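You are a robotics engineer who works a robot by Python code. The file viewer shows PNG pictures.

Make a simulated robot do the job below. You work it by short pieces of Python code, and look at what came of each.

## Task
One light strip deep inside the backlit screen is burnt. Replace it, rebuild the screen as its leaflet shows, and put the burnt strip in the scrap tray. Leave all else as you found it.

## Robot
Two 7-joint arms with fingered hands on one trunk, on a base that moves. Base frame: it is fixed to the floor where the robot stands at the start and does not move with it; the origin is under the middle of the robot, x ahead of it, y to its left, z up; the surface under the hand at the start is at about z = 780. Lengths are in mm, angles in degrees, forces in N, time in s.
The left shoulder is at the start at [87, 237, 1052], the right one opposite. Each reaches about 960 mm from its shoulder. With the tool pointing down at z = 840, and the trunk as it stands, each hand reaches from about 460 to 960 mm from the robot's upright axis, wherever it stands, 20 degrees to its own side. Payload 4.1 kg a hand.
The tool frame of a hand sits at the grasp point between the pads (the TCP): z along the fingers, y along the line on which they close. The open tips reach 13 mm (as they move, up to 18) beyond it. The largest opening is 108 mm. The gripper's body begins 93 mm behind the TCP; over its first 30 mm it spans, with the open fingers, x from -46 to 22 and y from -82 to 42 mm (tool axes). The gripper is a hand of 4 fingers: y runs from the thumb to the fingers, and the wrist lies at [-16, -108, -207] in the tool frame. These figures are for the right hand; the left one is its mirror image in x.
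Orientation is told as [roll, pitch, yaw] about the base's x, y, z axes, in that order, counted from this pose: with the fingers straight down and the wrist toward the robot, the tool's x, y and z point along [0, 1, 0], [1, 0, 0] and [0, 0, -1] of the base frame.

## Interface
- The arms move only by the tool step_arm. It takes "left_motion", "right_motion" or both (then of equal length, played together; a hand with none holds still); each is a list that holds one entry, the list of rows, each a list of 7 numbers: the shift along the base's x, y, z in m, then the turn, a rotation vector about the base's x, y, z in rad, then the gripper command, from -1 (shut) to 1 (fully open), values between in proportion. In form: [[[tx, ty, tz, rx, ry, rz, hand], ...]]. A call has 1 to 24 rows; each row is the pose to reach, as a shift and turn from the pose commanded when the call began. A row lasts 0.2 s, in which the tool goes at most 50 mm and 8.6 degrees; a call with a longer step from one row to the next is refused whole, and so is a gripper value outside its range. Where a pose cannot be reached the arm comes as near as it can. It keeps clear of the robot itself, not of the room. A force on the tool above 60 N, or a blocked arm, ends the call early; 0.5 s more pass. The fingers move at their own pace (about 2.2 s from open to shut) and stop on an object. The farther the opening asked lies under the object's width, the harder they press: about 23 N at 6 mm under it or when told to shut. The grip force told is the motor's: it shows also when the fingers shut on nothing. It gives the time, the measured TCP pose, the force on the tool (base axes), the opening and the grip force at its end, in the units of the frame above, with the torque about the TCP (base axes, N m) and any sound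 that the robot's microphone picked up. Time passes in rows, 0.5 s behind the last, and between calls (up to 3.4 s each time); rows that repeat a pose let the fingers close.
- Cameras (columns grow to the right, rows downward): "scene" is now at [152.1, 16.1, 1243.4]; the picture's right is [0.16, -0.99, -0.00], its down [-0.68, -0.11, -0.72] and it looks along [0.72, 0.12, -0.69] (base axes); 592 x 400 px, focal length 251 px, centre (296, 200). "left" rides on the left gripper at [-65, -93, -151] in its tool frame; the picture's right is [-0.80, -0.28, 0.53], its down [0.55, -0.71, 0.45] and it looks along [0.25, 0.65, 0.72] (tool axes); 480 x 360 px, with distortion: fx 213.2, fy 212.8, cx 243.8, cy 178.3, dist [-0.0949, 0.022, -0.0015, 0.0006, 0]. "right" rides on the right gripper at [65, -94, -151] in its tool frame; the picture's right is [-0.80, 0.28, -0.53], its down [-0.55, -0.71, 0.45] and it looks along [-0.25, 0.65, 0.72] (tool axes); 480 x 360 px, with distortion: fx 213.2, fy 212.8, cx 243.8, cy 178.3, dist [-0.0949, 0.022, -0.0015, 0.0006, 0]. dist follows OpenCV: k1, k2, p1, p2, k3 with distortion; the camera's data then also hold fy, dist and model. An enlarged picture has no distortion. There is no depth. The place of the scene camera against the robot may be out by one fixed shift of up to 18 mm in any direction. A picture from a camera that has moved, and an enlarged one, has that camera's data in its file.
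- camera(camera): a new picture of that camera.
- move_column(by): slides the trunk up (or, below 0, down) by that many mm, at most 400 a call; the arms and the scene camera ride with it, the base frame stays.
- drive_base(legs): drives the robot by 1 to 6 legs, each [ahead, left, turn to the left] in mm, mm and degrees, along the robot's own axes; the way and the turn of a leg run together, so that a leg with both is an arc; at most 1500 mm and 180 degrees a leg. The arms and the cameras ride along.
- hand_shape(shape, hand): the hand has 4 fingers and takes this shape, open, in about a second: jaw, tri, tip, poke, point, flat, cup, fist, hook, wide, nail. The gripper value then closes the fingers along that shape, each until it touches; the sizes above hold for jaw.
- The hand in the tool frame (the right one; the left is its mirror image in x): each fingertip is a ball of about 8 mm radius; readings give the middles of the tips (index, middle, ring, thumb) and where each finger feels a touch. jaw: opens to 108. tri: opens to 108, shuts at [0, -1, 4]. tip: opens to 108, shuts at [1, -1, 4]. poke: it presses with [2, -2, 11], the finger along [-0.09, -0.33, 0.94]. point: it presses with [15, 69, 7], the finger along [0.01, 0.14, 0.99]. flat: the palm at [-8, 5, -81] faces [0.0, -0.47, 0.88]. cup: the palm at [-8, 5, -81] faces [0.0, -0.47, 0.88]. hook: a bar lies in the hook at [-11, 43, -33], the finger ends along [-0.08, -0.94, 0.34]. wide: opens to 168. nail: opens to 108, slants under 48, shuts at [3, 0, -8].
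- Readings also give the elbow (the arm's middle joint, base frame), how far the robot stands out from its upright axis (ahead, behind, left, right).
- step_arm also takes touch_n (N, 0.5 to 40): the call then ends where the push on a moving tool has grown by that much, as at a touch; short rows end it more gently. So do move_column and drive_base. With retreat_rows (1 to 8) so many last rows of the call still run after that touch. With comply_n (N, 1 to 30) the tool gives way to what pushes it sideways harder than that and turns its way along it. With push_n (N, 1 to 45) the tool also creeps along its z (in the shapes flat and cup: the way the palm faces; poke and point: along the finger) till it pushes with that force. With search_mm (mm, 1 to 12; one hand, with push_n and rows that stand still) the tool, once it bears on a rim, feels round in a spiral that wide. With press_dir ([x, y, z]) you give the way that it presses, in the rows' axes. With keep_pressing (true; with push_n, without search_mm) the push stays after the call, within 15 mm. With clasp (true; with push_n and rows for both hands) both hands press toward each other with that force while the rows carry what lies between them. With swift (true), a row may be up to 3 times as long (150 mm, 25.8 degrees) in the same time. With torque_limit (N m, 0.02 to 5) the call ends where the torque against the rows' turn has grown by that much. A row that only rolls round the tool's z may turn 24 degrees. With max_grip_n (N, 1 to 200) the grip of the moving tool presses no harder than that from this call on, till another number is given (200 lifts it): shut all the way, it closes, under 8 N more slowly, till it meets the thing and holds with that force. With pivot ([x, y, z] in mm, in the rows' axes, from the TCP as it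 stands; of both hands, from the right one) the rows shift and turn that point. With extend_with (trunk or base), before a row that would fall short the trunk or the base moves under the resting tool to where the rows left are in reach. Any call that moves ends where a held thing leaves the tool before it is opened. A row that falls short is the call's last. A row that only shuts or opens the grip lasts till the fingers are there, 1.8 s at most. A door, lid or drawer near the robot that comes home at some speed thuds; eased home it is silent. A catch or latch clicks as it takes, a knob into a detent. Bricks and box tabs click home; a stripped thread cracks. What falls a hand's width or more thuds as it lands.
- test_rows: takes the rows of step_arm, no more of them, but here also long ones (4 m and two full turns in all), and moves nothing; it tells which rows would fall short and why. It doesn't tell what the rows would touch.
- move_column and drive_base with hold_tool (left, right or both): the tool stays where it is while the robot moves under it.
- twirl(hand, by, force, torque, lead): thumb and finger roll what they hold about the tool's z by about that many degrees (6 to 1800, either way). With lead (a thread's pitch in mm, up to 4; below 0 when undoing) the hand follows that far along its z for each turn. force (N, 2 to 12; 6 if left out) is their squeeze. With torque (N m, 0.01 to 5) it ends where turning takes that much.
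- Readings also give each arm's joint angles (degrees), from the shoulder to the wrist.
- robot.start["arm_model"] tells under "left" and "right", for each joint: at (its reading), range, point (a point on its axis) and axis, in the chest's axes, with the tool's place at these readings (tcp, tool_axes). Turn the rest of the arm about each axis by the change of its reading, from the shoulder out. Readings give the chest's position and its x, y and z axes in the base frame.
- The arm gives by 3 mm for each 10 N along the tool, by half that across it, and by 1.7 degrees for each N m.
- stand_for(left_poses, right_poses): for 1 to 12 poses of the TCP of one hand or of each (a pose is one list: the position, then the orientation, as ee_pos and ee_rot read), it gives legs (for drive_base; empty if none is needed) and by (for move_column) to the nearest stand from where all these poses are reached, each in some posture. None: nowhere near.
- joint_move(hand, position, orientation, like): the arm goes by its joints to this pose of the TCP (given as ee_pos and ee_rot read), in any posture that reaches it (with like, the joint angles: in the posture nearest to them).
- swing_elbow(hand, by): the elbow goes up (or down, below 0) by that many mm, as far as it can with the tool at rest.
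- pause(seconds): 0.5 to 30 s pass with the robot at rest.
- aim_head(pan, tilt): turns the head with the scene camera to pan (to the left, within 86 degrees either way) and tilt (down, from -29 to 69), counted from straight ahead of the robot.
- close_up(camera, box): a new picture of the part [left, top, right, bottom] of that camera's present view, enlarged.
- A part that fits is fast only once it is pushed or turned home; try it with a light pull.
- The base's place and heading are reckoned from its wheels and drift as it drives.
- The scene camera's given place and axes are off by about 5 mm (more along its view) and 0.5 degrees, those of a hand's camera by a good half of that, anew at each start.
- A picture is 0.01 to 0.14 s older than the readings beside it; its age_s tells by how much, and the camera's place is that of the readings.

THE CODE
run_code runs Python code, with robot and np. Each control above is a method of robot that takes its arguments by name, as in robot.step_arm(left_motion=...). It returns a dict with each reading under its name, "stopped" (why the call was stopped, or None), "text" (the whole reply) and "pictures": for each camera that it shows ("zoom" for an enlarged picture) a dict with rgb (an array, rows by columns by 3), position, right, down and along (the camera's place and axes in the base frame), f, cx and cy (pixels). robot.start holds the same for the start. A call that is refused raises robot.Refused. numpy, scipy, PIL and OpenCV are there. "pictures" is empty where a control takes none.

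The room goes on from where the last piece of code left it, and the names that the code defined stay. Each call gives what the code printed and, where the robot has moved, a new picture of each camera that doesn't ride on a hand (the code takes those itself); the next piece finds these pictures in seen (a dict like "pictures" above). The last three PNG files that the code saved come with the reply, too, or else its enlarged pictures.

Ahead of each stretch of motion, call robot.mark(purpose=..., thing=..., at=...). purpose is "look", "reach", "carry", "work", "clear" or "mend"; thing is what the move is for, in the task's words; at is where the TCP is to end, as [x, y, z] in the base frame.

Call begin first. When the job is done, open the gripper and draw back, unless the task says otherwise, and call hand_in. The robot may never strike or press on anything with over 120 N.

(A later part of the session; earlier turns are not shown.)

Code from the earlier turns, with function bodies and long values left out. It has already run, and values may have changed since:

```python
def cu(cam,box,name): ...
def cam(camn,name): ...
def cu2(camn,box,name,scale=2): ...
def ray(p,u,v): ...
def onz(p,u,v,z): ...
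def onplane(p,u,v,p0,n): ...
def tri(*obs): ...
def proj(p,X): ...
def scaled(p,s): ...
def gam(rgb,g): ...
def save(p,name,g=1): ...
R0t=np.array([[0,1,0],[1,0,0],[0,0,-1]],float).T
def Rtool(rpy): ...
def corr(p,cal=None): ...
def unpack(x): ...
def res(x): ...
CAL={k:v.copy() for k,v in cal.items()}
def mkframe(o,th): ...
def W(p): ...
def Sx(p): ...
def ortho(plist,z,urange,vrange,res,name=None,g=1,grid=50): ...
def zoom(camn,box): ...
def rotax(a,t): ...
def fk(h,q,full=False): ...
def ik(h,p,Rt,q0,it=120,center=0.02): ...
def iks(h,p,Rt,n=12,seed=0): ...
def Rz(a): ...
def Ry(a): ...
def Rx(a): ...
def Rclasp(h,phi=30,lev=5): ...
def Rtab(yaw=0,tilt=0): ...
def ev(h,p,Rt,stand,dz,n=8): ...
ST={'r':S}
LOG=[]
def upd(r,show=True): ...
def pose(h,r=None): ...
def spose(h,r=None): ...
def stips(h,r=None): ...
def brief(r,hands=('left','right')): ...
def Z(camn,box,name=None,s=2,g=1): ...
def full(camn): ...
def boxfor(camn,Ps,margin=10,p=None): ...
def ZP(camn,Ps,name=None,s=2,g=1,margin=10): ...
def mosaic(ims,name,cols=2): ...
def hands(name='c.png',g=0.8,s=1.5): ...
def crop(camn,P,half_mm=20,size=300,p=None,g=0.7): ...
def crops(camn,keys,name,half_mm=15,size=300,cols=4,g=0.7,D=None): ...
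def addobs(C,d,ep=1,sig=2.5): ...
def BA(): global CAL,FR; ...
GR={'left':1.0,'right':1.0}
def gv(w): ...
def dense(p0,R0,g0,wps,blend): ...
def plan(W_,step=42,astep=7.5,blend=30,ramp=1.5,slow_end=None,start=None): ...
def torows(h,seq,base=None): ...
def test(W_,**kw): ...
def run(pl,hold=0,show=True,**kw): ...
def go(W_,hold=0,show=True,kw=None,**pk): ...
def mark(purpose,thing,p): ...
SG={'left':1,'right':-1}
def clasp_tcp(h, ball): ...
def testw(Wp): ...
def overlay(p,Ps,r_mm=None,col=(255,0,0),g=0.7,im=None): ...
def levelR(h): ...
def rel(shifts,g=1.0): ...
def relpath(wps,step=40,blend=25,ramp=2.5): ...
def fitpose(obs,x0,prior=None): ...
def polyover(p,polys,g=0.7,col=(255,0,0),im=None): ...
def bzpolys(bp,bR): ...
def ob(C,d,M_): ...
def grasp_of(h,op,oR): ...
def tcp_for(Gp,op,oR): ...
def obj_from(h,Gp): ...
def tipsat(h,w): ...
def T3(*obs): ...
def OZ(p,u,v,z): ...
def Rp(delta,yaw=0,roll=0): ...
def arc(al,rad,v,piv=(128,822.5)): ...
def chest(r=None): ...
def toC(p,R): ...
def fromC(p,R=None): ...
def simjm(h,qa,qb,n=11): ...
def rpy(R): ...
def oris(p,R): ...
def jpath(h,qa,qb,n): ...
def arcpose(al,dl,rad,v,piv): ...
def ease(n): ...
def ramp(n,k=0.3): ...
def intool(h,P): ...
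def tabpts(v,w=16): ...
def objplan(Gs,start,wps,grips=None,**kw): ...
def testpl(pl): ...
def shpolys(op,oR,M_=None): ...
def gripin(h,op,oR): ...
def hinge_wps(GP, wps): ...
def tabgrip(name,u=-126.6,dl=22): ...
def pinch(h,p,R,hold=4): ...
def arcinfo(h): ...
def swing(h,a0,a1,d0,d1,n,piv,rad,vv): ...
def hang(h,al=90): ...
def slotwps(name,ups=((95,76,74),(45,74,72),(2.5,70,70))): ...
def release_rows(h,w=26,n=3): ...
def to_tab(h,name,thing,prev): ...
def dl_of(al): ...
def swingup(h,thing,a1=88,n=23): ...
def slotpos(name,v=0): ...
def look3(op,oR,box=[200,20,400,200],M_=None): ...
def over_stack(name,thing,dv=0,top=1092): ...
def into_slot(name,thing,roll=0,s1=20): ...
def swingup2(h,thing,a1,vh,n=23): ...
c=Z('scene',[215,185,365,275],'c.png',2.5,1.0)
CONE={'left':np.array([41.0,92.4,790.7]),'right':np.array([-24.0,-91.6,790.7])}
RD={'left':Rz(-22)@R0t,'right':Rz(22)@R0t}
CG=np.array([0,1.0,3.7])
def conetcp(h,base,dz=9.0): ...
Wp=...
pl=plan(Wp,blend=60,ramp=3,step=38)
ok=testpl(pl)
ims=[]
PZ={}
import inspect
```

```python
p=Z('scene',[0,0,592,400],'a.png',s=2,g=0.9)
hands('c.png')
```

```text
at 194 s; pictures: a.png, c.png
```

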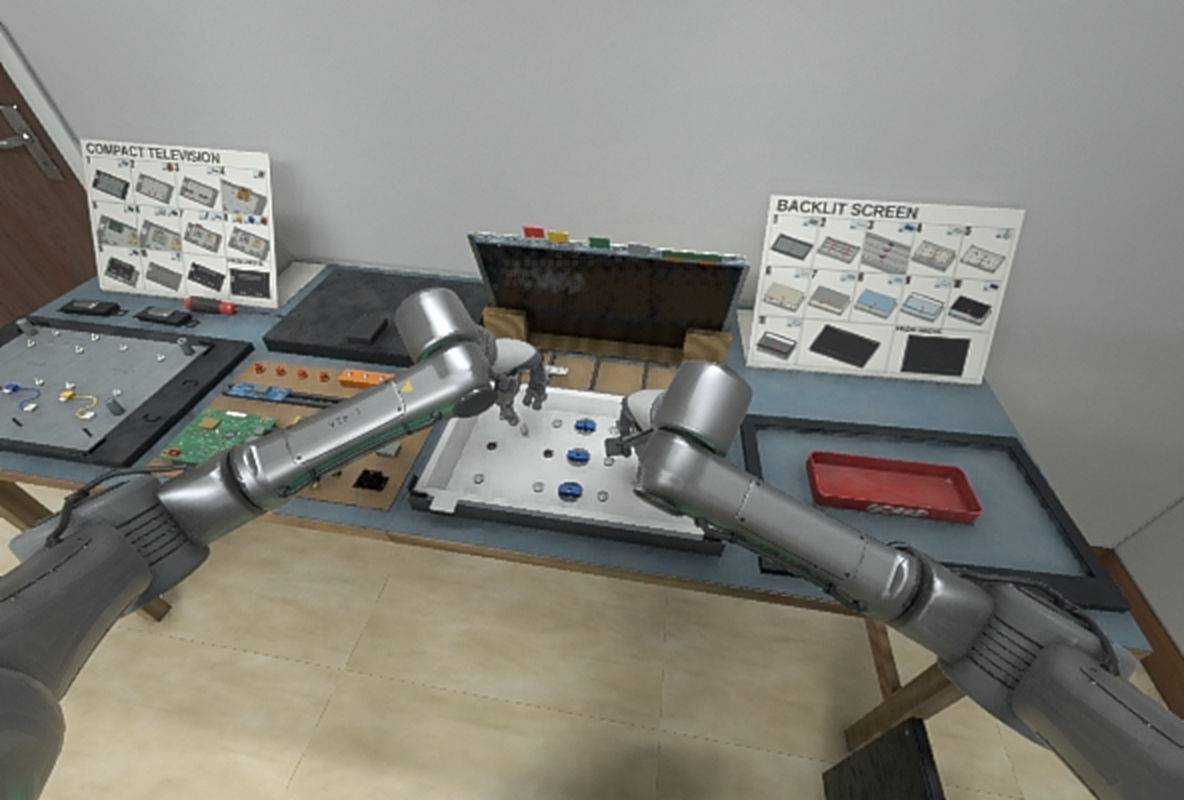

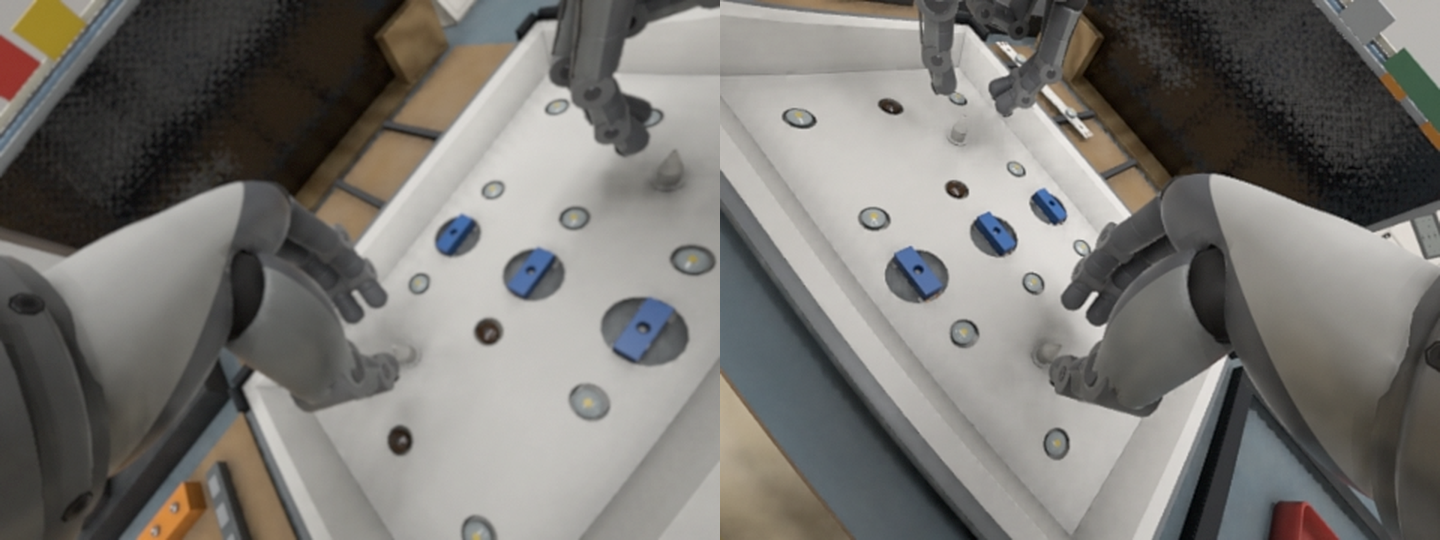

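```python
np.set_printoptions(precision=2,suppress=True)
T={h:conetcp(h,CONE[h],9.0) for h in ('left','right')}
print(T)
mark("reach","spacer cones",T['left'])
r=go({h:[(T[h],RD[h],gv(24))] for h in T},step=16,ramp=2,hold=1,kw=dict(touch_n=4))
for h in T: print(stips(h))
ims=[]
for h in T:
    a=ZP(h,[CONE[h],CONE[h]+[0,0,25]],None,2.0,margin=45);ims.append(overlay(a,np.vstack([stips(h)[[0,1,3]]]),8))
mosaic(ims,'a.png')
```

```text
{'left': array([ 40.07,  92.77, 803.4 ]), 'right': array([-24.93, -91.97, 803.4 ])}
t 196.4 stopped: None
  left S [ 39.58  92.68 802.5 ] F [ 0.13 -0.25  0.2 ] T [-0.0, 0.02, 0.0] open 24.2 grip 0.0 q [33, 42, -41, 105, 35, -66, 31]
  right S [-23.31 -91.09 802.4 ] F [ 0.45 -0.56 -0.1 ] T [-0.02, 0.07, 0.0] open 24.2 grip 0.0 q [41, 22, -58, 106, 18, -79, 53]
   right_touch [None, None, None, [2.6, -23.3, 13.1]]
   left joints allow a turn about the tool's z of [200.0, -120.0]
   right joints allow a turn about the tool's z of [70.0, -220.0]
   err left [-0.49 -0.09 -0.9 ] [-0.13, -0.06, -0.06]
   err right [ 1.62  0.89 -1.  ] [0.07, 0.35, 0.04]
[[ 54.27  76.47 798.85]
 [ 61.85  93.57 798.42]
 [ 42.62 120.69 862.04]
 [ 20.62 101.   799.06]]
[[  -8.94  -75.44  799.43]
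 [  -1.64  -92.44  798.06]
 [ -19.21 -117.7   861.84]
 [ -41.68 -100.13  799.  ]]
at 196 s; pictures: scene, a.png
```

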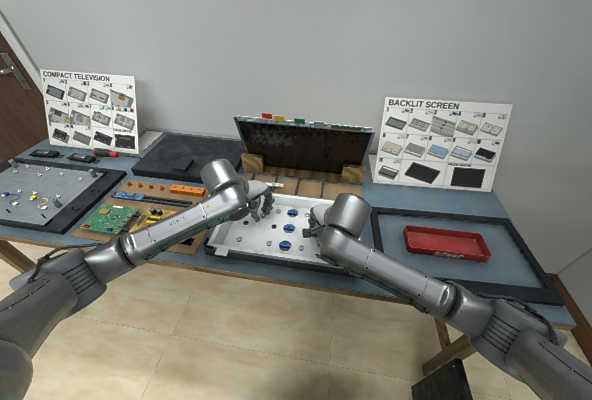

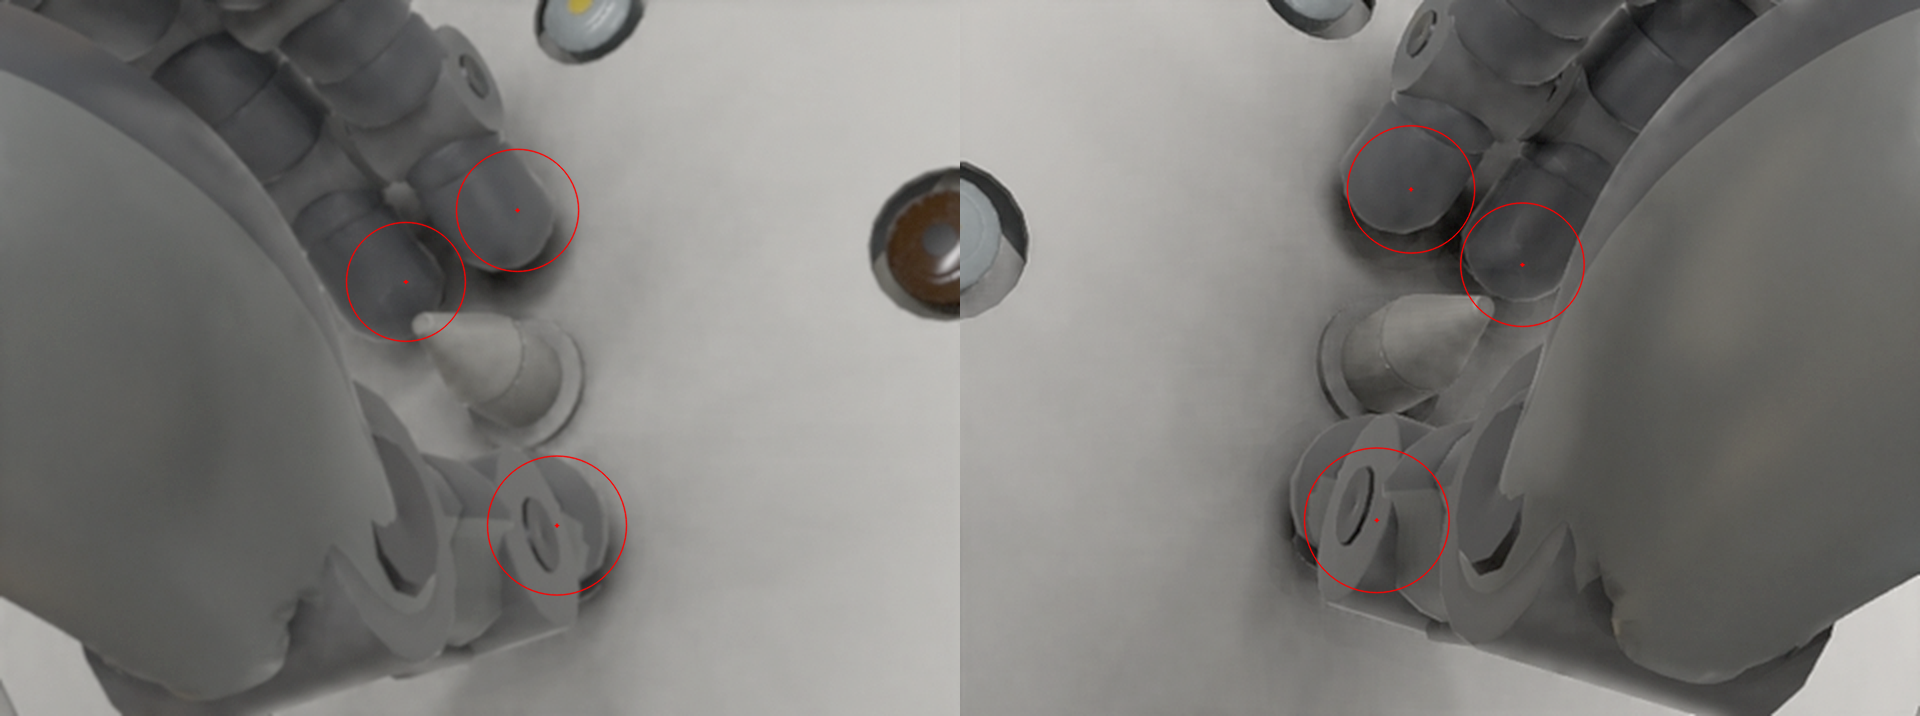

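```python
r=run({h:[(T[h]+[0,0,0.3],RD[h],gv(20)),(T[h]+[0,0,0.3],RD[h],-1.0)] for h in T},hold=3,max_grip_n=10)
for h in T: print(r[h+'_fingertips'],r.get(h+'_touch'),stips(h)[[0,1,3]])
ims=[]
for h in T:
    a=ZP(h,[CONE[h],CONE[h]+[0,0,25]],None,2.0,margin=45);ims.append(overlay(a,np.vstack([stips(h)[[0,1,3]]]),8))
mosaic(ims,'a.png')
```

```text
t 198.4 stopped: None
  left S [ 41.7   92.42 804.2 ] F [ 0.22 -0.28  1.1 ] T [0.0, -0.09, -0.02] open 4.0 grip 7.9 q [33, 42, -41, 105, 35, -66, 31]
  right S [-25.88 -93.52 804.5 ] F [-1.32 -0.52 -0.5 ] T [0.01, 0.02, -0.01] open 3.2 grip 7.4 q [40, 22, -58, 106, 17, -80, 53]
   left_mean force [0.75, 0.23, 0.75]
   left_touch [[-5.6, 5.1, 3.7], [5.2, 7.2, 12.8], None, [-1.1, -4.9, 3.7]]
   right_mean force [-0.82, -0.34, 0.15]
   right_touch [[5.1, 4.2, 3.7], [-4.6, 4.3, 3.0], None, [0.3, -6.0, 3.0]]
   left joints allow a turn about the tool's z of [200.0, -120.0]
   right joints allow a turn about the tool's z of [70.0, -220.0]
   err left [ 1.63 -0.36  0.5 ] [-0.17, -0.15, -0.06]
   err right [-0.95 -1.54  0.8 ] [-0.33, -0.24, 0.04]
[[-9.4, 7.6, 3.6], [9.6, 9.0, 5.0], [26.5, -7.2, -66.0], [-1.5, -11.6, 3.0]] [[-5.6, 5.1, 3.7], [5.2, 7.2, 12.8], None, [-1.1, -4.9, 3.7]] [[ 45.22  80.84 800.64]
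 [ 53.66  97.92 799.21]
 [ 30.39  95.38 801.16]]
[[9.9, 7.4, 3.9], [-8.5, 7.8, 4.6], [-27.2, -5.9, -66.9], [1.5, -11.4, 3.2]] [[5.1, 4.2, 3.7], [-4.6, 4.3, 3.0], None, [0.3, -6.0, 3.0]] [[-22.72 -81.59 800.54]
 [-15.44 -98.5  799.97]
 [-36.99 -96.42 801.27]]
at 198 s; pictures: scene, a.png
```

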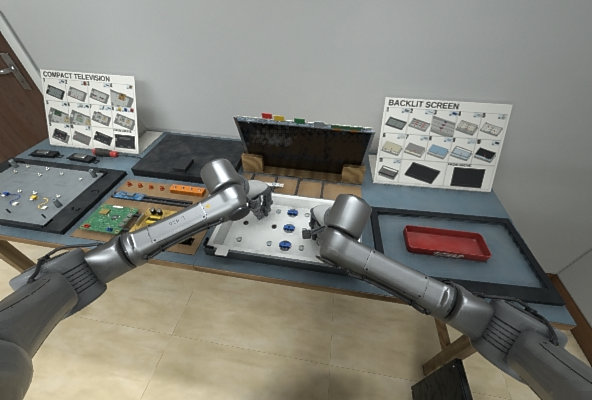

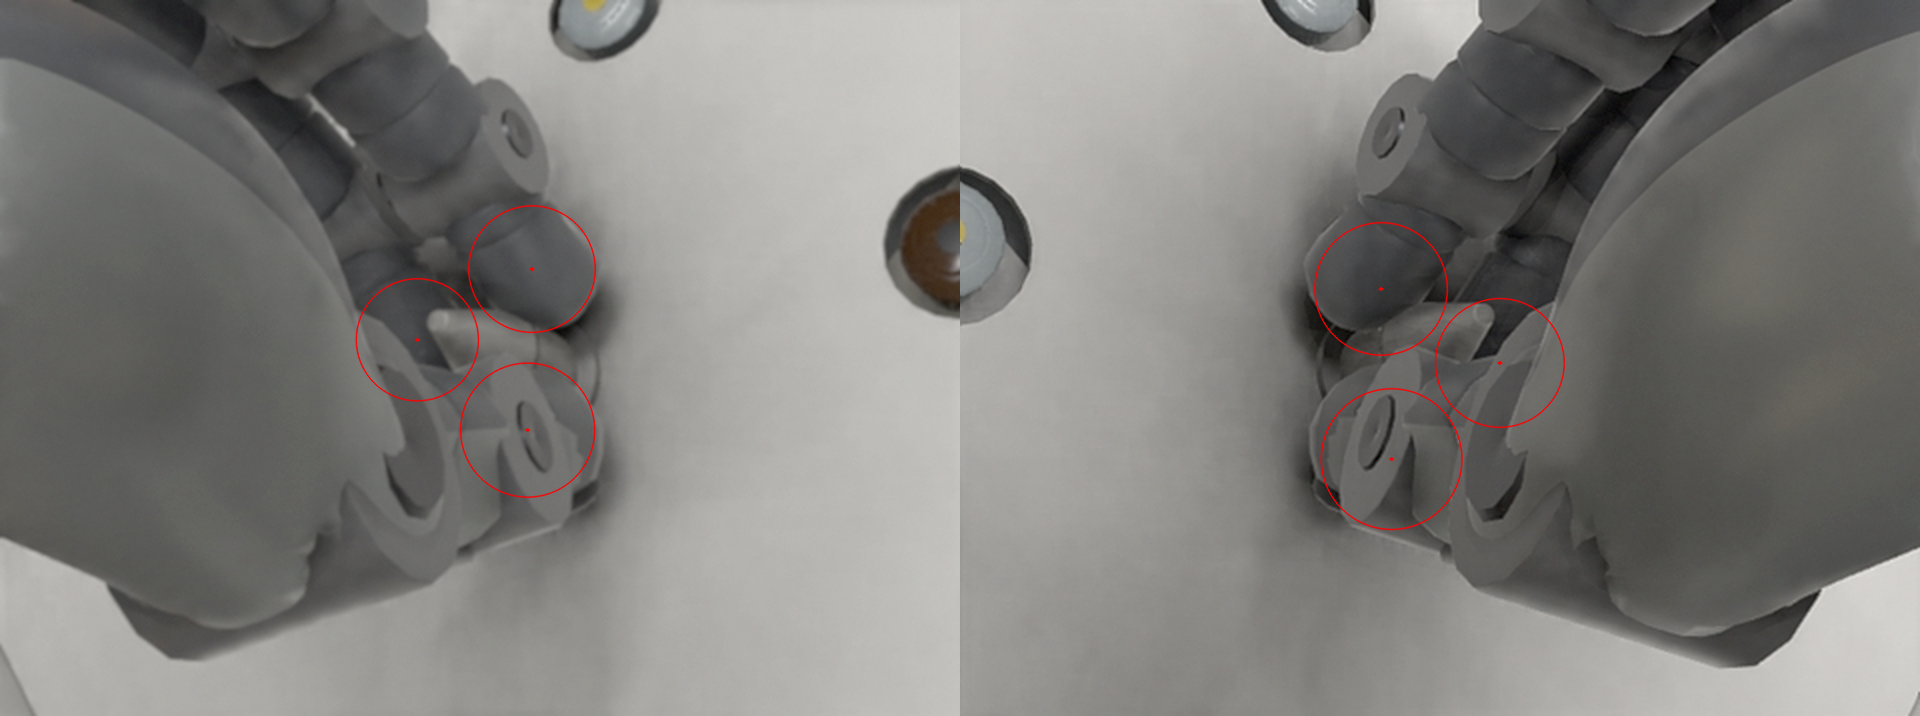

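```python
CONEGRIP={h:spose(h) for h in T};CONEQ={h:ST['r'].get(h+'_joints') for h in T};CONER=ST['r']
print([k for k in ST['r'] if k.startswith('left')])
mark("work","spacer cones",CONEGRIP['left'][0]+[0,0,30])
r=run({h:[(CONEGRIP[h][0]+[0,0,d],CONEGRIP[h][1],-1.0) for d in (1.5,4,7,11,16,23,30)] for h in T},hold=0)
print(r['text'][:300])
for h in T: print(r[h+'_fingertips'],r.get(h+'_touch'))
ims=[]
for h in T:
    a=ZP(h,[CONE[h],CONE[h]+[0,0,55]],None,2.0,margin=45);ims.append(overlay(a,np.vstack([CONE[h]]),9))
mosaic(ims,'a.png')
```

```text
['left_ee_pos', 'left_ee_rot', 'left_force', 'left_mean force', 'left_ft_torque', 'left_opening', 'left_grasp_force', 'left_shape', 'left_fingertips', 'left_touch', 'left_joint angles', 'left_elbow', "left joints allow a turn about the tool's z of"]
t 200.2 stopped: stopped in row 7 (right hand): the held thing left the tool; the commanded pose is now the measured one
  left S [ 40.32  94.33 822.7 ] F [-0.32 -0.    1.1 ] T [0.03, 0.01, 0.03] open 0.2 grip 9.0 q [34, 42, -40, 106, 36, -68, 32]
  right S [-24.11 -93.25 825.7 ] F [ 0.17 -0.79  0.8 ] T [-0.02, 0.02, 0.01] open 0.0 grip 9.9 q [42, 22, -57, 108, 18, -82, 53]
   left joints allow a turn about the tool's z of [200.0, -80.0]
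   right joints allow a turn about the tool's z of [60.0, -220.0]
   stopped in row 7 (right hand) the held thing left the tool; the commanded pose is now the measured one
   err left [ -1.38   1.92 -11.5 ] [0.04, 0.09, 0.0]
   err right [ 1.77  0.27 -8.8 ] [0.04, -0.09, 0.0]
time_s: 200.2
left_ee_pos: [630.5, 192.7, 822.7]
left_ee_rot: [-0.1, -0.1, -4.2]
left_force: [-0.3, -0.1, 1.1]
left_ft_torque: [0.02, 0.02, 0.03]
left_opening: 0.2
left_grasp_force: 9.0
left_shape: tri
left_fingertips: [[-8.3, 4.6, 2.5], [10.9, 3.5, 3.2], [27.3, -4.3, -68.8], [-2.3, -4.4, 1.0]]
left
[[-8.3, 4.6, 2.5], [10.9, 3.5, 3.2], [27.3, -4.3, -68.8], [-2.3, -4.4, 1.0]] None
[[9.0, 1.5, 3.1], [-10.1, 2.6, 1.9], [-27.5, -5.2, -68.5], [1.9, -3.8, 2.1]] None
at 200 s; pictures: scene, a.png
```

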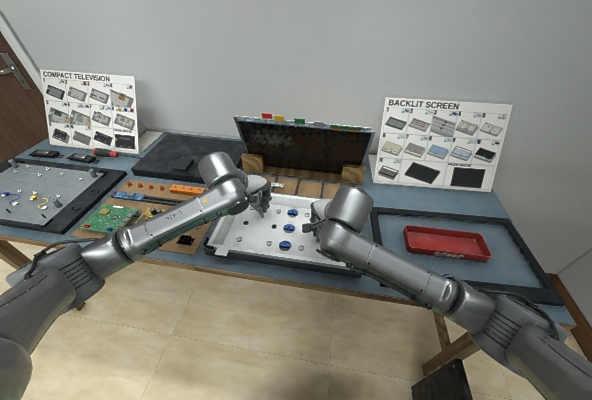

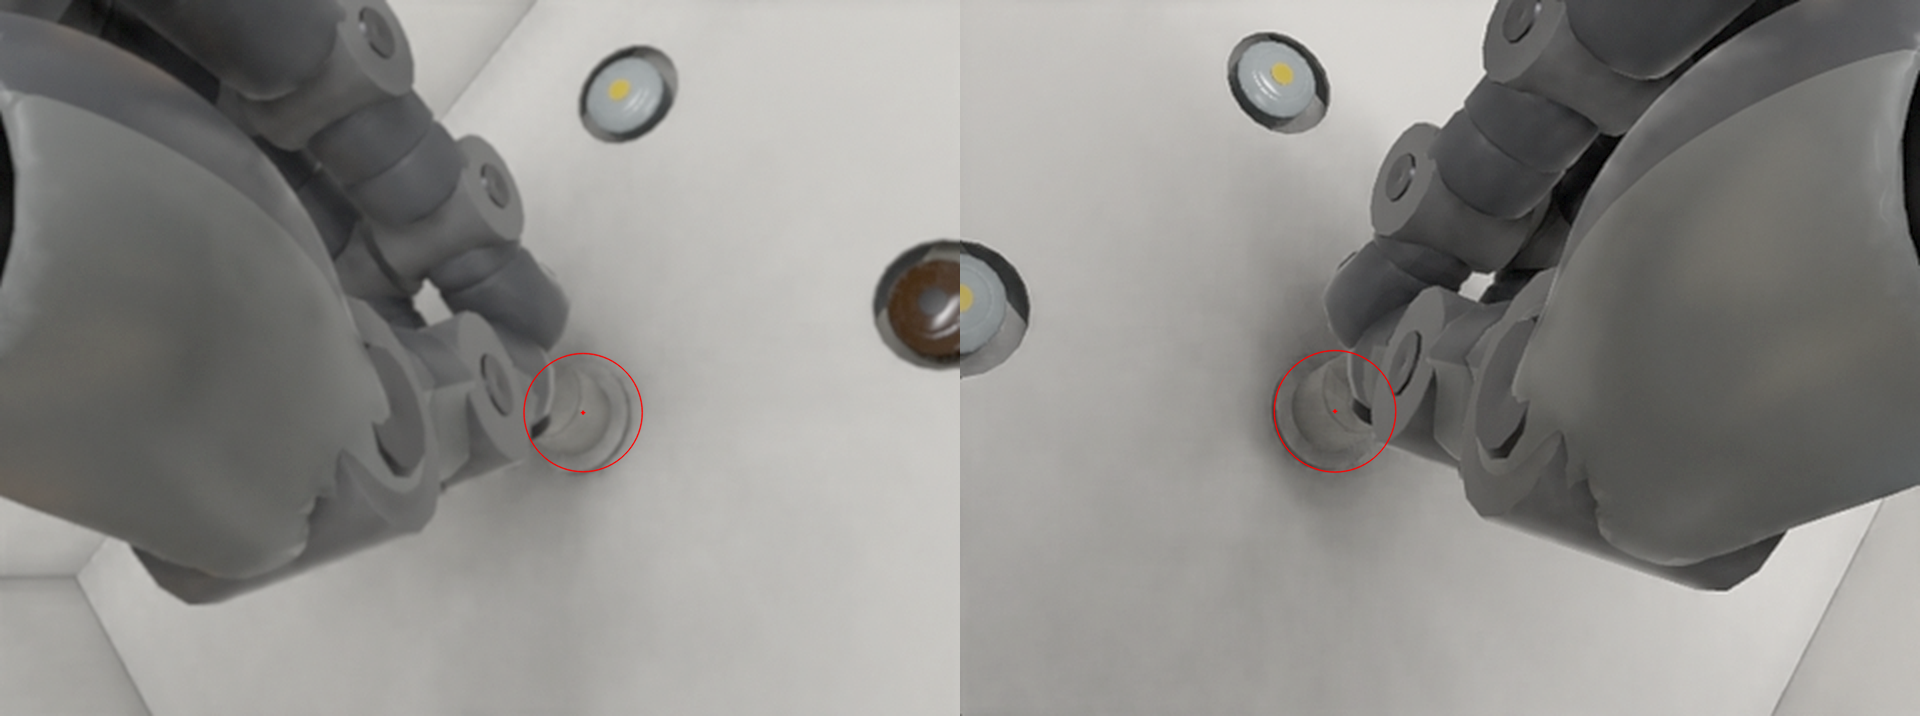

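```python
a=Z('scene',[440,108,512,144],'a.png',s=2.5,g=1.2)
b=Z('scene',[384,108,456,144],'b.png',s=2.5,g=1.2)
ims=[]
for h,o in (('left','right'),('right','left')):
    a=ZP(o,[CONE[h],CONE[h]+[0,0,30]],None,2.0,margin=12);ims.append(gam(a['rgb'],1.3))
mosaic(ims,'c.png')
```

```text
at 200 s; pictures: a.png, b.png, c.png
```

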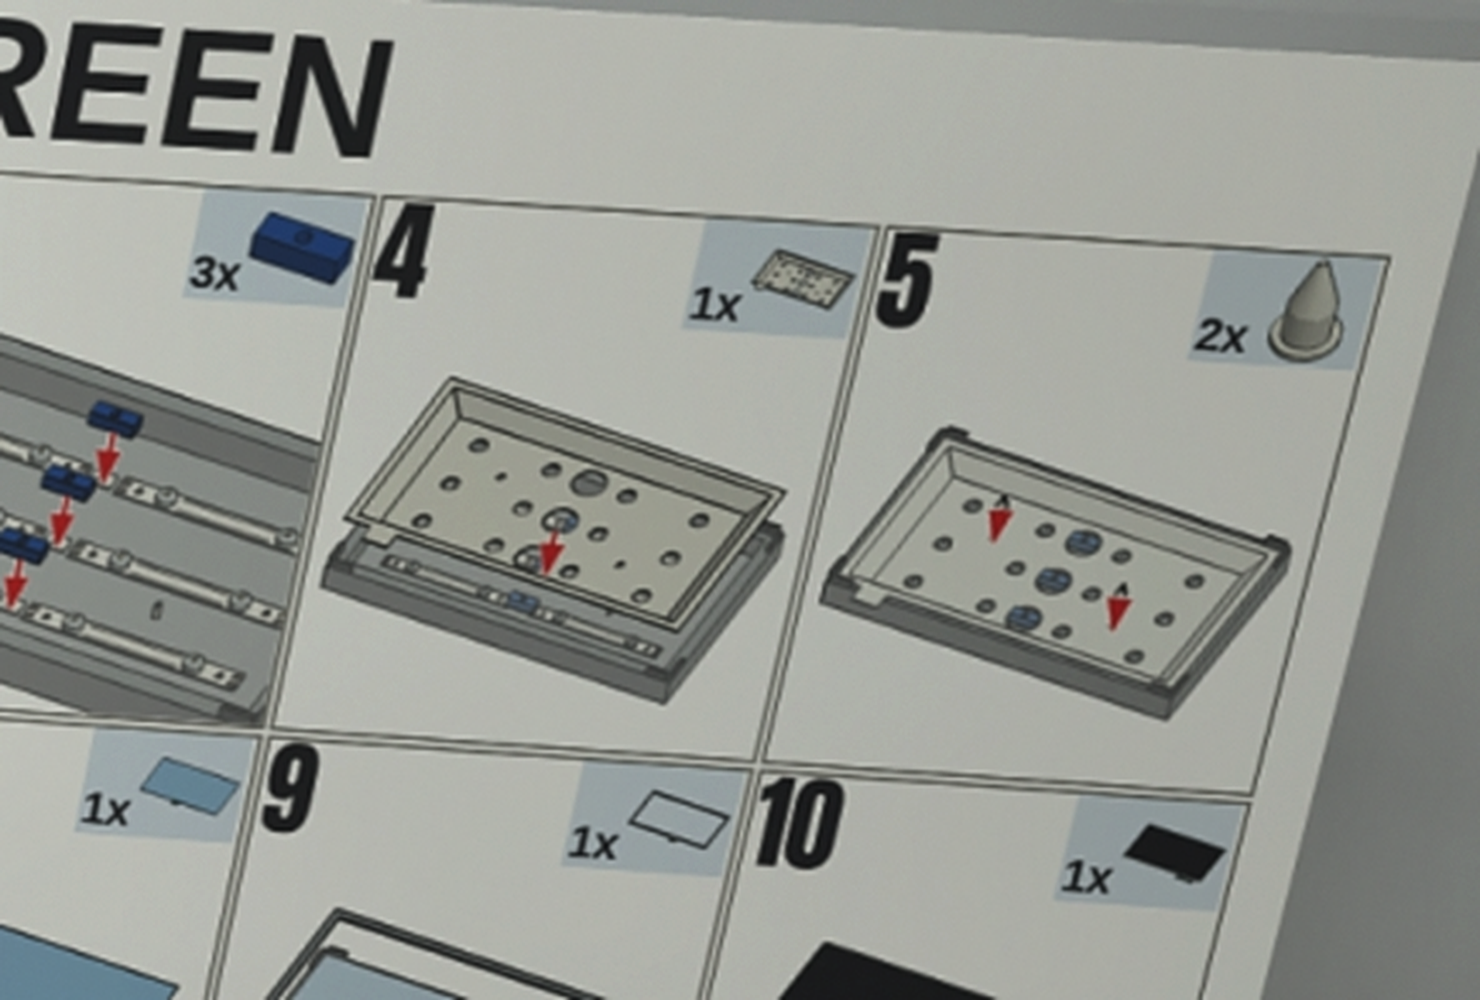

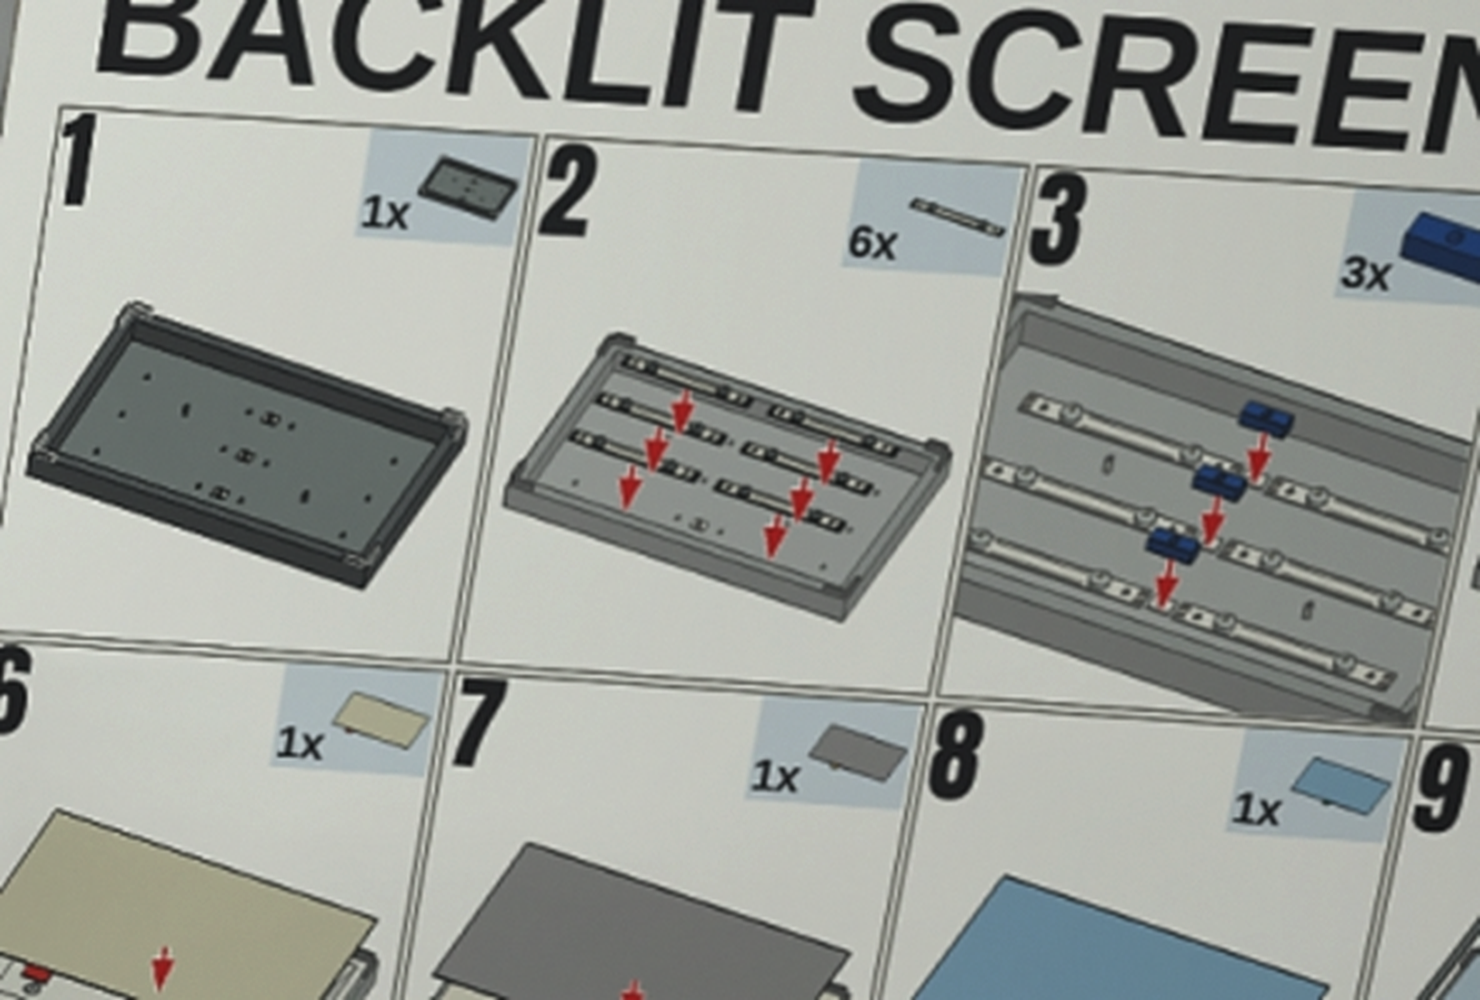

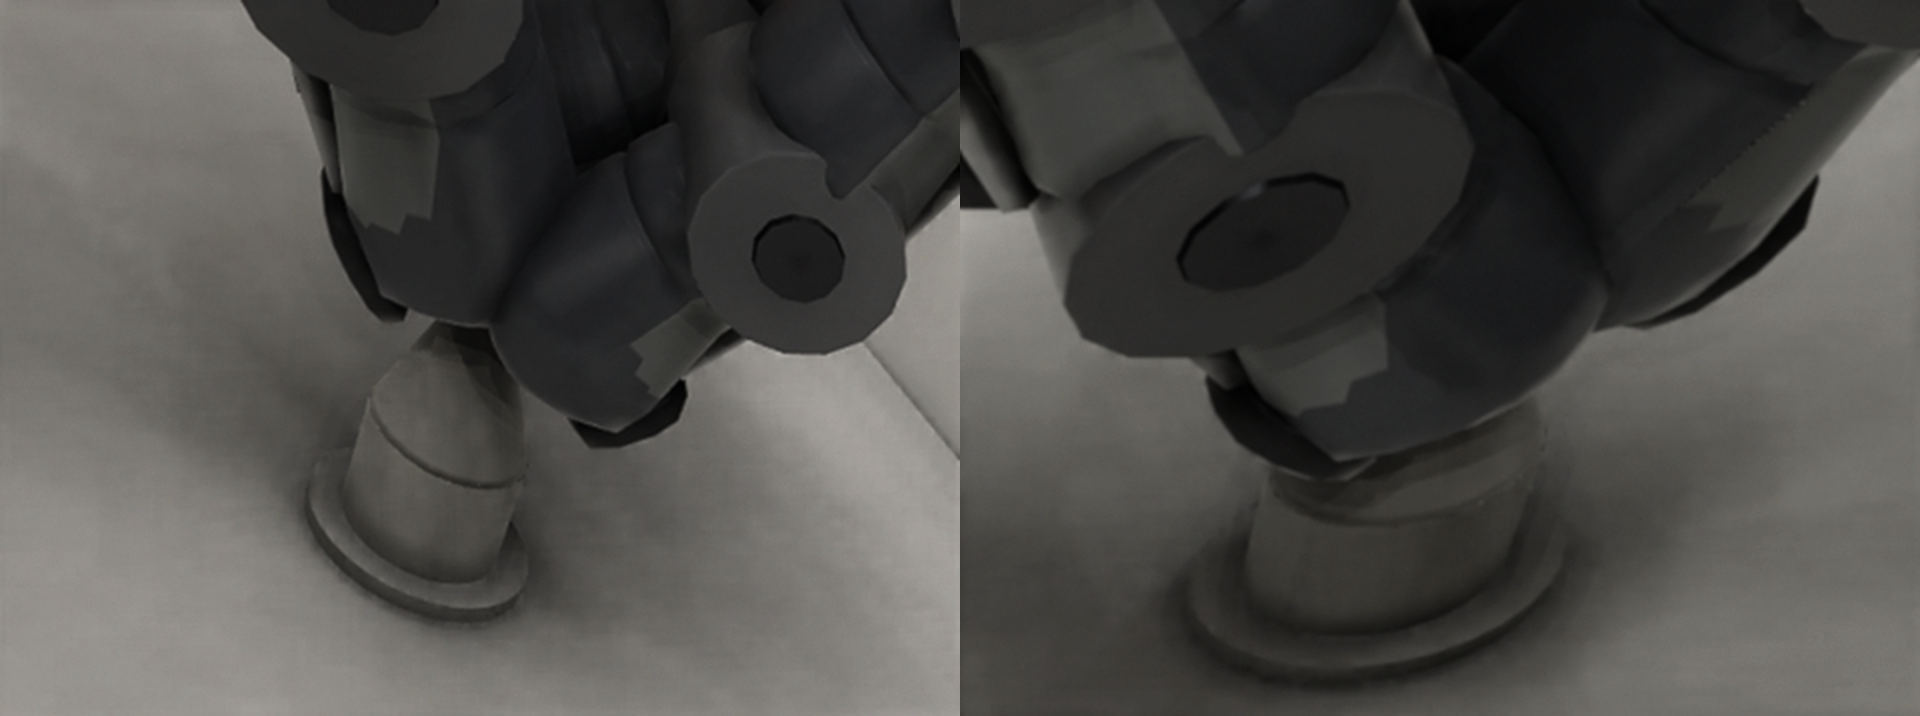

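```python
print(len(LOG));print(ST['r']['text'])
for h in ('left','right'):
    P=np.array([l[h+'_ee_pos'] for l in LOG if h+'_ee_pos' in l]);Q=np.array([l[h+'_ee_rot'] for l in LOG if h+'_ee_pos' in l])
    d=np.diff(P,axis=0);m=(np.abs(d).max(1)<5)&(np.abs(np.diff(Q,axis=0)).max(1)<0.7)&(np.abs(d).max(1)>0)
    print(h,m.sum(),d[m].std(0)/np.sqrt(2),np.diff(Q,axis=0)[m].std(0)/np.sqrt(2));print(d[m][:25].round(1).tolist())
print(CAL)
```

```text
76
time_s: 200.2
left_ee_pos: [630.5, 192.7, 822.7]
left_ee_rot: [-0.1, -0.1, -4.2]
left_force: [-0.3, -0.1, 1.1]
left_ft_torque: [0.02, 0.02, 0.03]
left_opening: 0.2
left_grasp_force: 9.0
left_shape: tri
left_fingertips: [[-8.3, 4.6, 2.5], [10.9, 3.5, 3.2], [27.3, -4.3, -68.8], [-2.3, -4.4, 1.0]]
left_joint angles: [33.8, 42.4, -40.5, 106.4, 36.1, -67.9, 31.5]
left_elbow: [202.3, 321.5, 970.6]
right_ee_pos: [626.7, -5.6, 825.7]
right_ee_rot: [-0.4, -0.2, 39.9]
right_force: [0.4, -0.7, 0.8]
right_ft_torque: [-0.02, 0.01, 0.01]
right_opening: 0.0
right_grasp_force: 9.9
right_shape: tri
right_fingertips: [[9.0, 1.5, 3.1], [-10.1, 2.6, 1.9], [-27.5, -5.2, -68.5], [1.9, -3.8, 2.1]]
right_joint angles: [41.7, 22.0, -57.3, 108.0, 18.5, -82.5, 52.6]
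right_elbow: [492.4, -408.8, 938.0]
left joints allow a turn about the tool's z of: [200.0, -80.0]
right joints allow a turn about the tool's z of: [60.0, -220.0]
trunk travel left (down, up): [-701.0, 239.0]
robot x, y, heading: [61.6, -209.8, 17.9]
stands out: [721.0, 289.0, 543.0, 393.0]
chest position: [62.1, -205.5, 1194.0]
chest axes: [[0.9515, 0.3076, -0.0038], [-0.3076, 0.9515, -0.0008], [0.0034, 0.0019, 1.0]]
head pan, tilt: [9.2, 43.4]
stopped in row 7 (right hand): the held thing left the tool; the commanded pose is now the measured one
left 32 [0.5  0.66 0.76] [0.06 0.08 0.11]
[[0.4, -2.6, -1.8], [-0.9, -0.1, 4.5], [0.0, -0.3, 0.1], [0.1, 0.1, -0.1], [-0.1, 0.3, -0.4], [-0.1, 0.0, 0.0], [0.2, -0.1, 0.0], [-0.4, 0.1, 0.1], [0.1, 0.0, 0.0], [0.0, 2.2, -0.1], [-1.5, 0.3, 0.2], [0.1, -0.1, 0.0], [-0.2, 0.0, 0.1], [0.2, 0.1, -0.2], [-2.1, -1.9, 0.8], [0.0, -1.2, 0.3], [0.9, -0.2, -2.7], [-0.2, -2.5, 0.5], [-0.5, -0.7, -0.1], [0.5, -0.3, -0.4], [-0.1, 0.1, 0.4], [0.1, -0.1, -0.2], [-0.2, 0.1, 0.3], [0.2, -0.2, -0.3], [0.0, 0.3, 0.0]]
right 39 [0.4 0.5 0.4] [0.09 0.08 0.07]
[[-1.0, -0.5, -0.9], [-0.2, 1.5, 0.7], [-0.6, -0.9, 1.0], [0.0, 0.1, 0.0], [0.1, -1.1, 0.5], [-0.1, -1.3, -0.1], [-0.1, -0.3, 0.0], [-0.1, 0.0, -0.1], [0.1, -0.1, 0.0], [0.1, -0.2, -0.3], [0.3, -0.1, -0.1], [-0.1, 0.7, 1.3], [0.1, 0.3, -0.1], [0.6, 0.9, -0.5], [0.1, -0.1, -0.1], [0.1, -0.1, 0.0], [0.3, -0.2, -0.1], [-0.1, 0.0, 0.0], [-0.1, 0.2, 0.0], [0.1, -0.2, -0.1], [-0.5, 0.6, 0.3], [0.1, 0.0, 0.1], [0.2, -0.3, -0.2], [0.1, 0.0, 0.0], [0.1, -0.1, -0.1]]
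{'scene': array([  0.05,   0.68,  -0.68,  -0.4 ,   0.72,   0.61,  -4.66,   4.15,
       -10.54]), 'left': array([ 0.02, -0.2 ,  0.62, -0.78,  0.25,  0.06]), 'right': array([ 0.09, -0.12,  0.  ,  1.02,  0.7 ,  8.34])}
at 200 s; pictures: none, as the robot has not moved
```

```python
T={h:conetcp(h,CONE[h],8.0) for h in ('left','right')}
mark("mend","spacer cones",T['left'])
pl={}
for h in T:
    p,R=spose(h);a=np.r_[T[h][:2],p[2]]
    pl[h]=[(a,RD[h],gv(10)),(a,RD[h],gv(20)),(a+[0,0,-2],RD[h],gv(23)),(a+[0,0,-5],RD[h],gv(23))]+[(a+(T[h]+[0,0,1.0]-a)*s,RD[h],gv(23)) for s in (0.5,0.75,0.92,1)]
r=run(pl,hold=0,max_grip_n=200)
for h in T: print(stips(h)[[0,1,3]])
```

```text
t 202.8 stopped: None
  left S [ 39.46  92.3  802.4 ] F [-0.49 -1.21  0.8 ] T [0.02, 0.02, 0.02] open 22.6 grip 0.1 q [33, 41, -41, 105, 34, -66, 31]
  right S [-24.98 -91.39 802.  ] F [-0.28 -0.86  2.5 ] T [-0.02, 0.06, -0.02] open 24.1 grip 0.0 q [40, 22, -58, 106, 17, -80, 52]
   right_touch [None, None, None, [3.3, -22.9, 13.0]]
   left joints allow a turn about the tool's z of [200.0, -120.0]
   right joints allow a turn about the tool's z of [70.0, -220.0]
   err left [-0.62 -0.47 -1.  ] [-0.13, -0.06, -0.06]
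   err right [-0.05  0.58 -1.4 ] [0.13, -0.06, 0.04]
[[ 53.26  76.56 799.05]
 [ 61.22  94.59 798.62]
 [ 21.46 100.34 799.26]]
[[-11.04 -76.24 797.65]
 [ -3.52 -92.94 798.22]
 [-42.74 -99.22 799.37]]
at 203 s; pictures: scene
```

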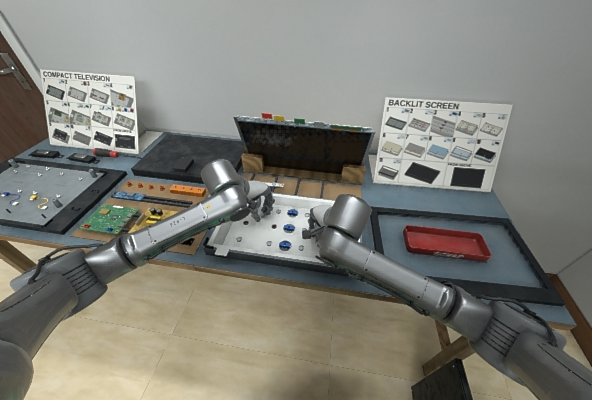

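```python
def rows0(n,g): return [[[0,0,0,0,0,0,g]]*n]
r=robot.step_arm(left_motion=[[[0,0,0,0,0,0,gv(23)]]*2+[[0,0,0,0,0,0,-1]]*3],right_motion=[[[0,0,0,0,0,0,gv(23)]]*2+[[0,0,0,0,0,0,-1]]*3],push_n=3);upd(r);GR['left']=GR['right']=-1.0
for h in T: print(r[h+'_fingertips'],r.get(h+'_touch'),stips(h)[[0,1,3]])
ims=[]
for h,o in (('left','right'),('right','left')):
    a=ZP(o,[CONE[h],CONE[h]+[0,0,30]],None,2.0,margin=12);ims.append(gam(a['rgb'],0.8))
mosaic(ims,'c.png')
```

```text
t 206.3 stopped: None
  left S [ 37.95  91.53 803.4 ] F [-6.8   3.03  5.1 ] T [-0.14, 0.0, -0.02] open 0.0 grip 22.7 q [32, 41, -41, 104, 35, -66, 31]
  right S [-29.01 -90.2  802.9 ] F [-9.04 -0.66  1.9 ] T [-0.02, -0.08, -0.03] open 3.6 grip 22.9 q [40, 22, -58, 106, 17, -79, 52]
   left_mean force [-3.2, 0.14, 3.11]
   left_touch [[-5.3, 7.1, 10.8], [6.3, 5.6, -3.3], None, [-0.3, 0.6, 2.3]]
   right_mean force [-2.61, -1.14, 3.04]
   right_touch [None, [-11.0, 6.3, 1.0], None, [1.5, -0.7, 2.4]]
   left joints allow a turn about the tool's z of [200.0, -120.0]
   right joints allow a turn about the tool's z of [70.0, -220.0]
[[-8.8, 4.4, 3.4], [11.4, -3.3, -3.0], [27.4, -4.7, -70.8], [-1.5, -3.8, 1.4]] [[-5.3, 7.1, 10.8], [6.3, 5.6, -3.3], None, [-0.3, 0.6, 2.3]] [[ 38.71  81.69 800.08]
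 [ 39.17 103.36 806.29]
 [ 33.86  91.55 802.01]]
[[7.3, 0.2, 0.9], [-15.2, 7.0, 1.2], [-27.0, -4.1, -70.9], [1.5, -4.3, 1.9]] [None, [-11.0, 6.3, 1.0], None, [1.5, -0.7, 2.4]] [[ -31.56  -83.36  801.99]
 [ -16.81 -101.66  801.75]
 [ -33.55  -90.42  800.98]]
at 206 s; pictures: scene, c.png
```

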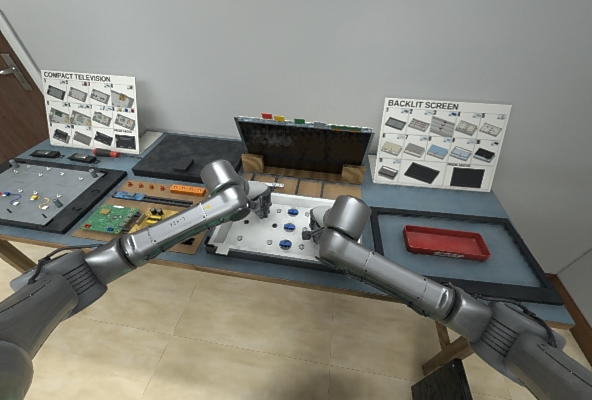

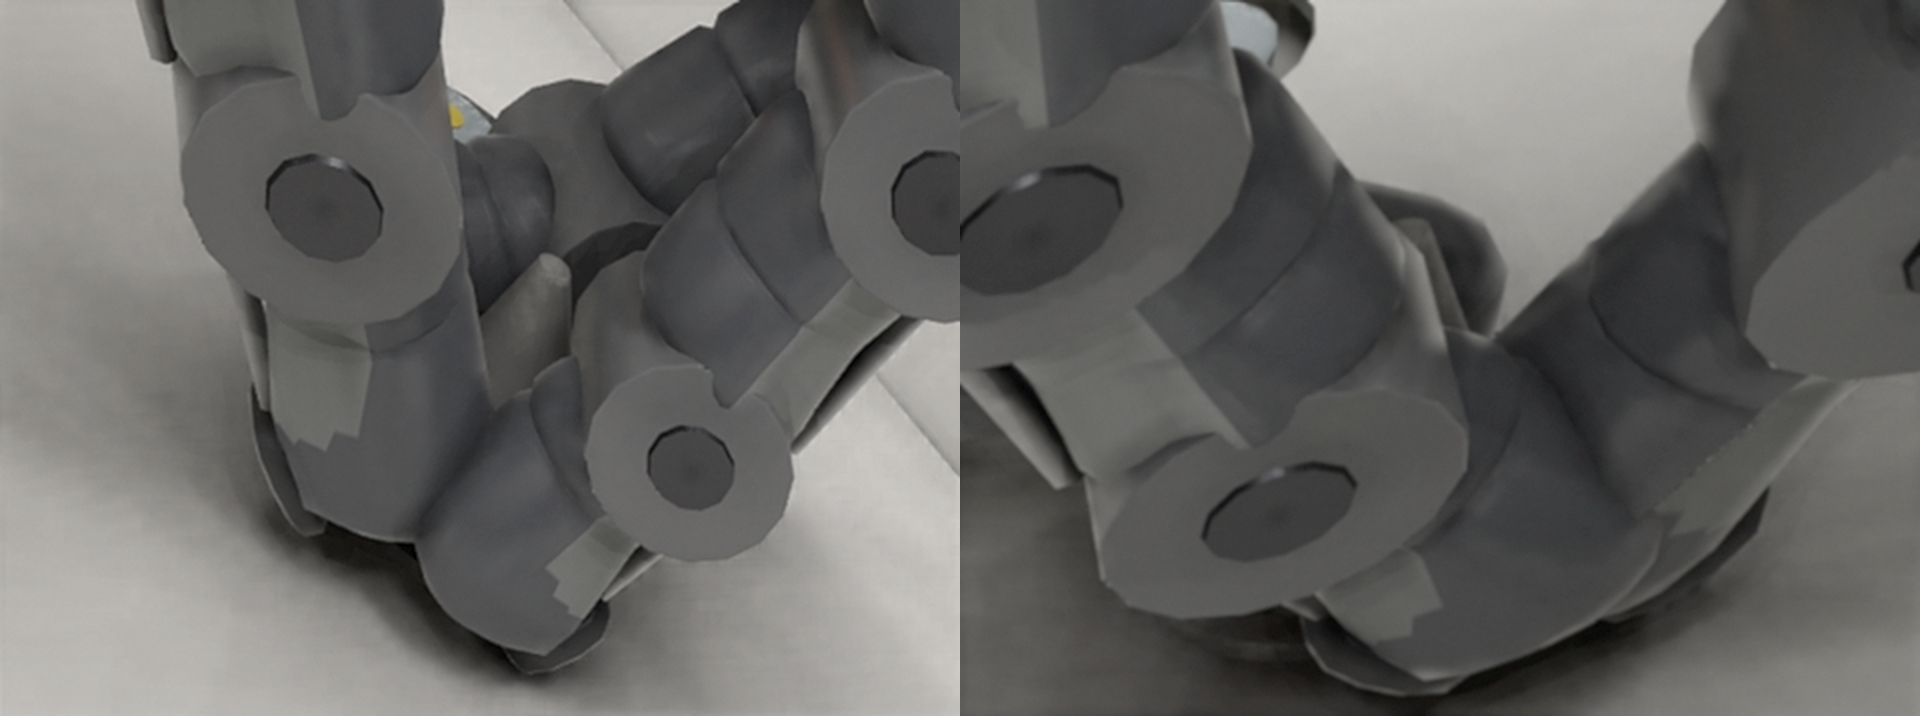

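```python
mark("mend","spacer cones",T['left']+[0,0,36])
r=robot.step_arm(**{h+'_motion':[[[0,0,0,0,0,0,gv(12)],[0,0,0.001,0,0,0,gv(22)],[0,0,0.002,0,0,0,gv(24)],[0,0,0.003,0,0,0,gv(24)],[0,0,0.008,0,0,0,gv(28)],[0,0,0.020,0,0,0,gv(32)],[0,0,0.034,0,0,0,gv(36)],[0,0,0.040,0,0,0,gv(40)]]] for h in T});upd(r)
GR['left']=GR['right']=gv(40)
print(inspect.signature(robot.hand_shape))
l,rr=Z('left',[0,0,480,360],None,2),Z('right',[0,0,480,360],None,2)
pts=np.array([CONE['left'],CONE['right'],[73,0,798],[8,0,798],[-57,0,798]])
mosaic([overlay(l,pts,9),overlay(rr,pts,9)],'a.png')
```

```text
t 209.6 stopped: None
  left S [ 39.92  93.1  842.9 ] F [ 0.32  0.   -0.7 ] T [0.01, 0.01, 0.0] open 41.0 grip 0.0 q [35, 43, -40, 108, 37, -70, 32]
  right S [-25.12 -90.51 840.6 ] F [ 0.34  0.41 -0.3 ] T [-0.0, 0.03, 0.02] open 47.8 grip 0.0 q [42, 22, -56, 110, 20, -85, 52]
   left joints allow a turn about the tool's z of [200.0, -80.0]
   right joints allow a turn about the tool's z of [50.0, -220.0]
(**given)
at 210 s; pictures: scene, a.png
```

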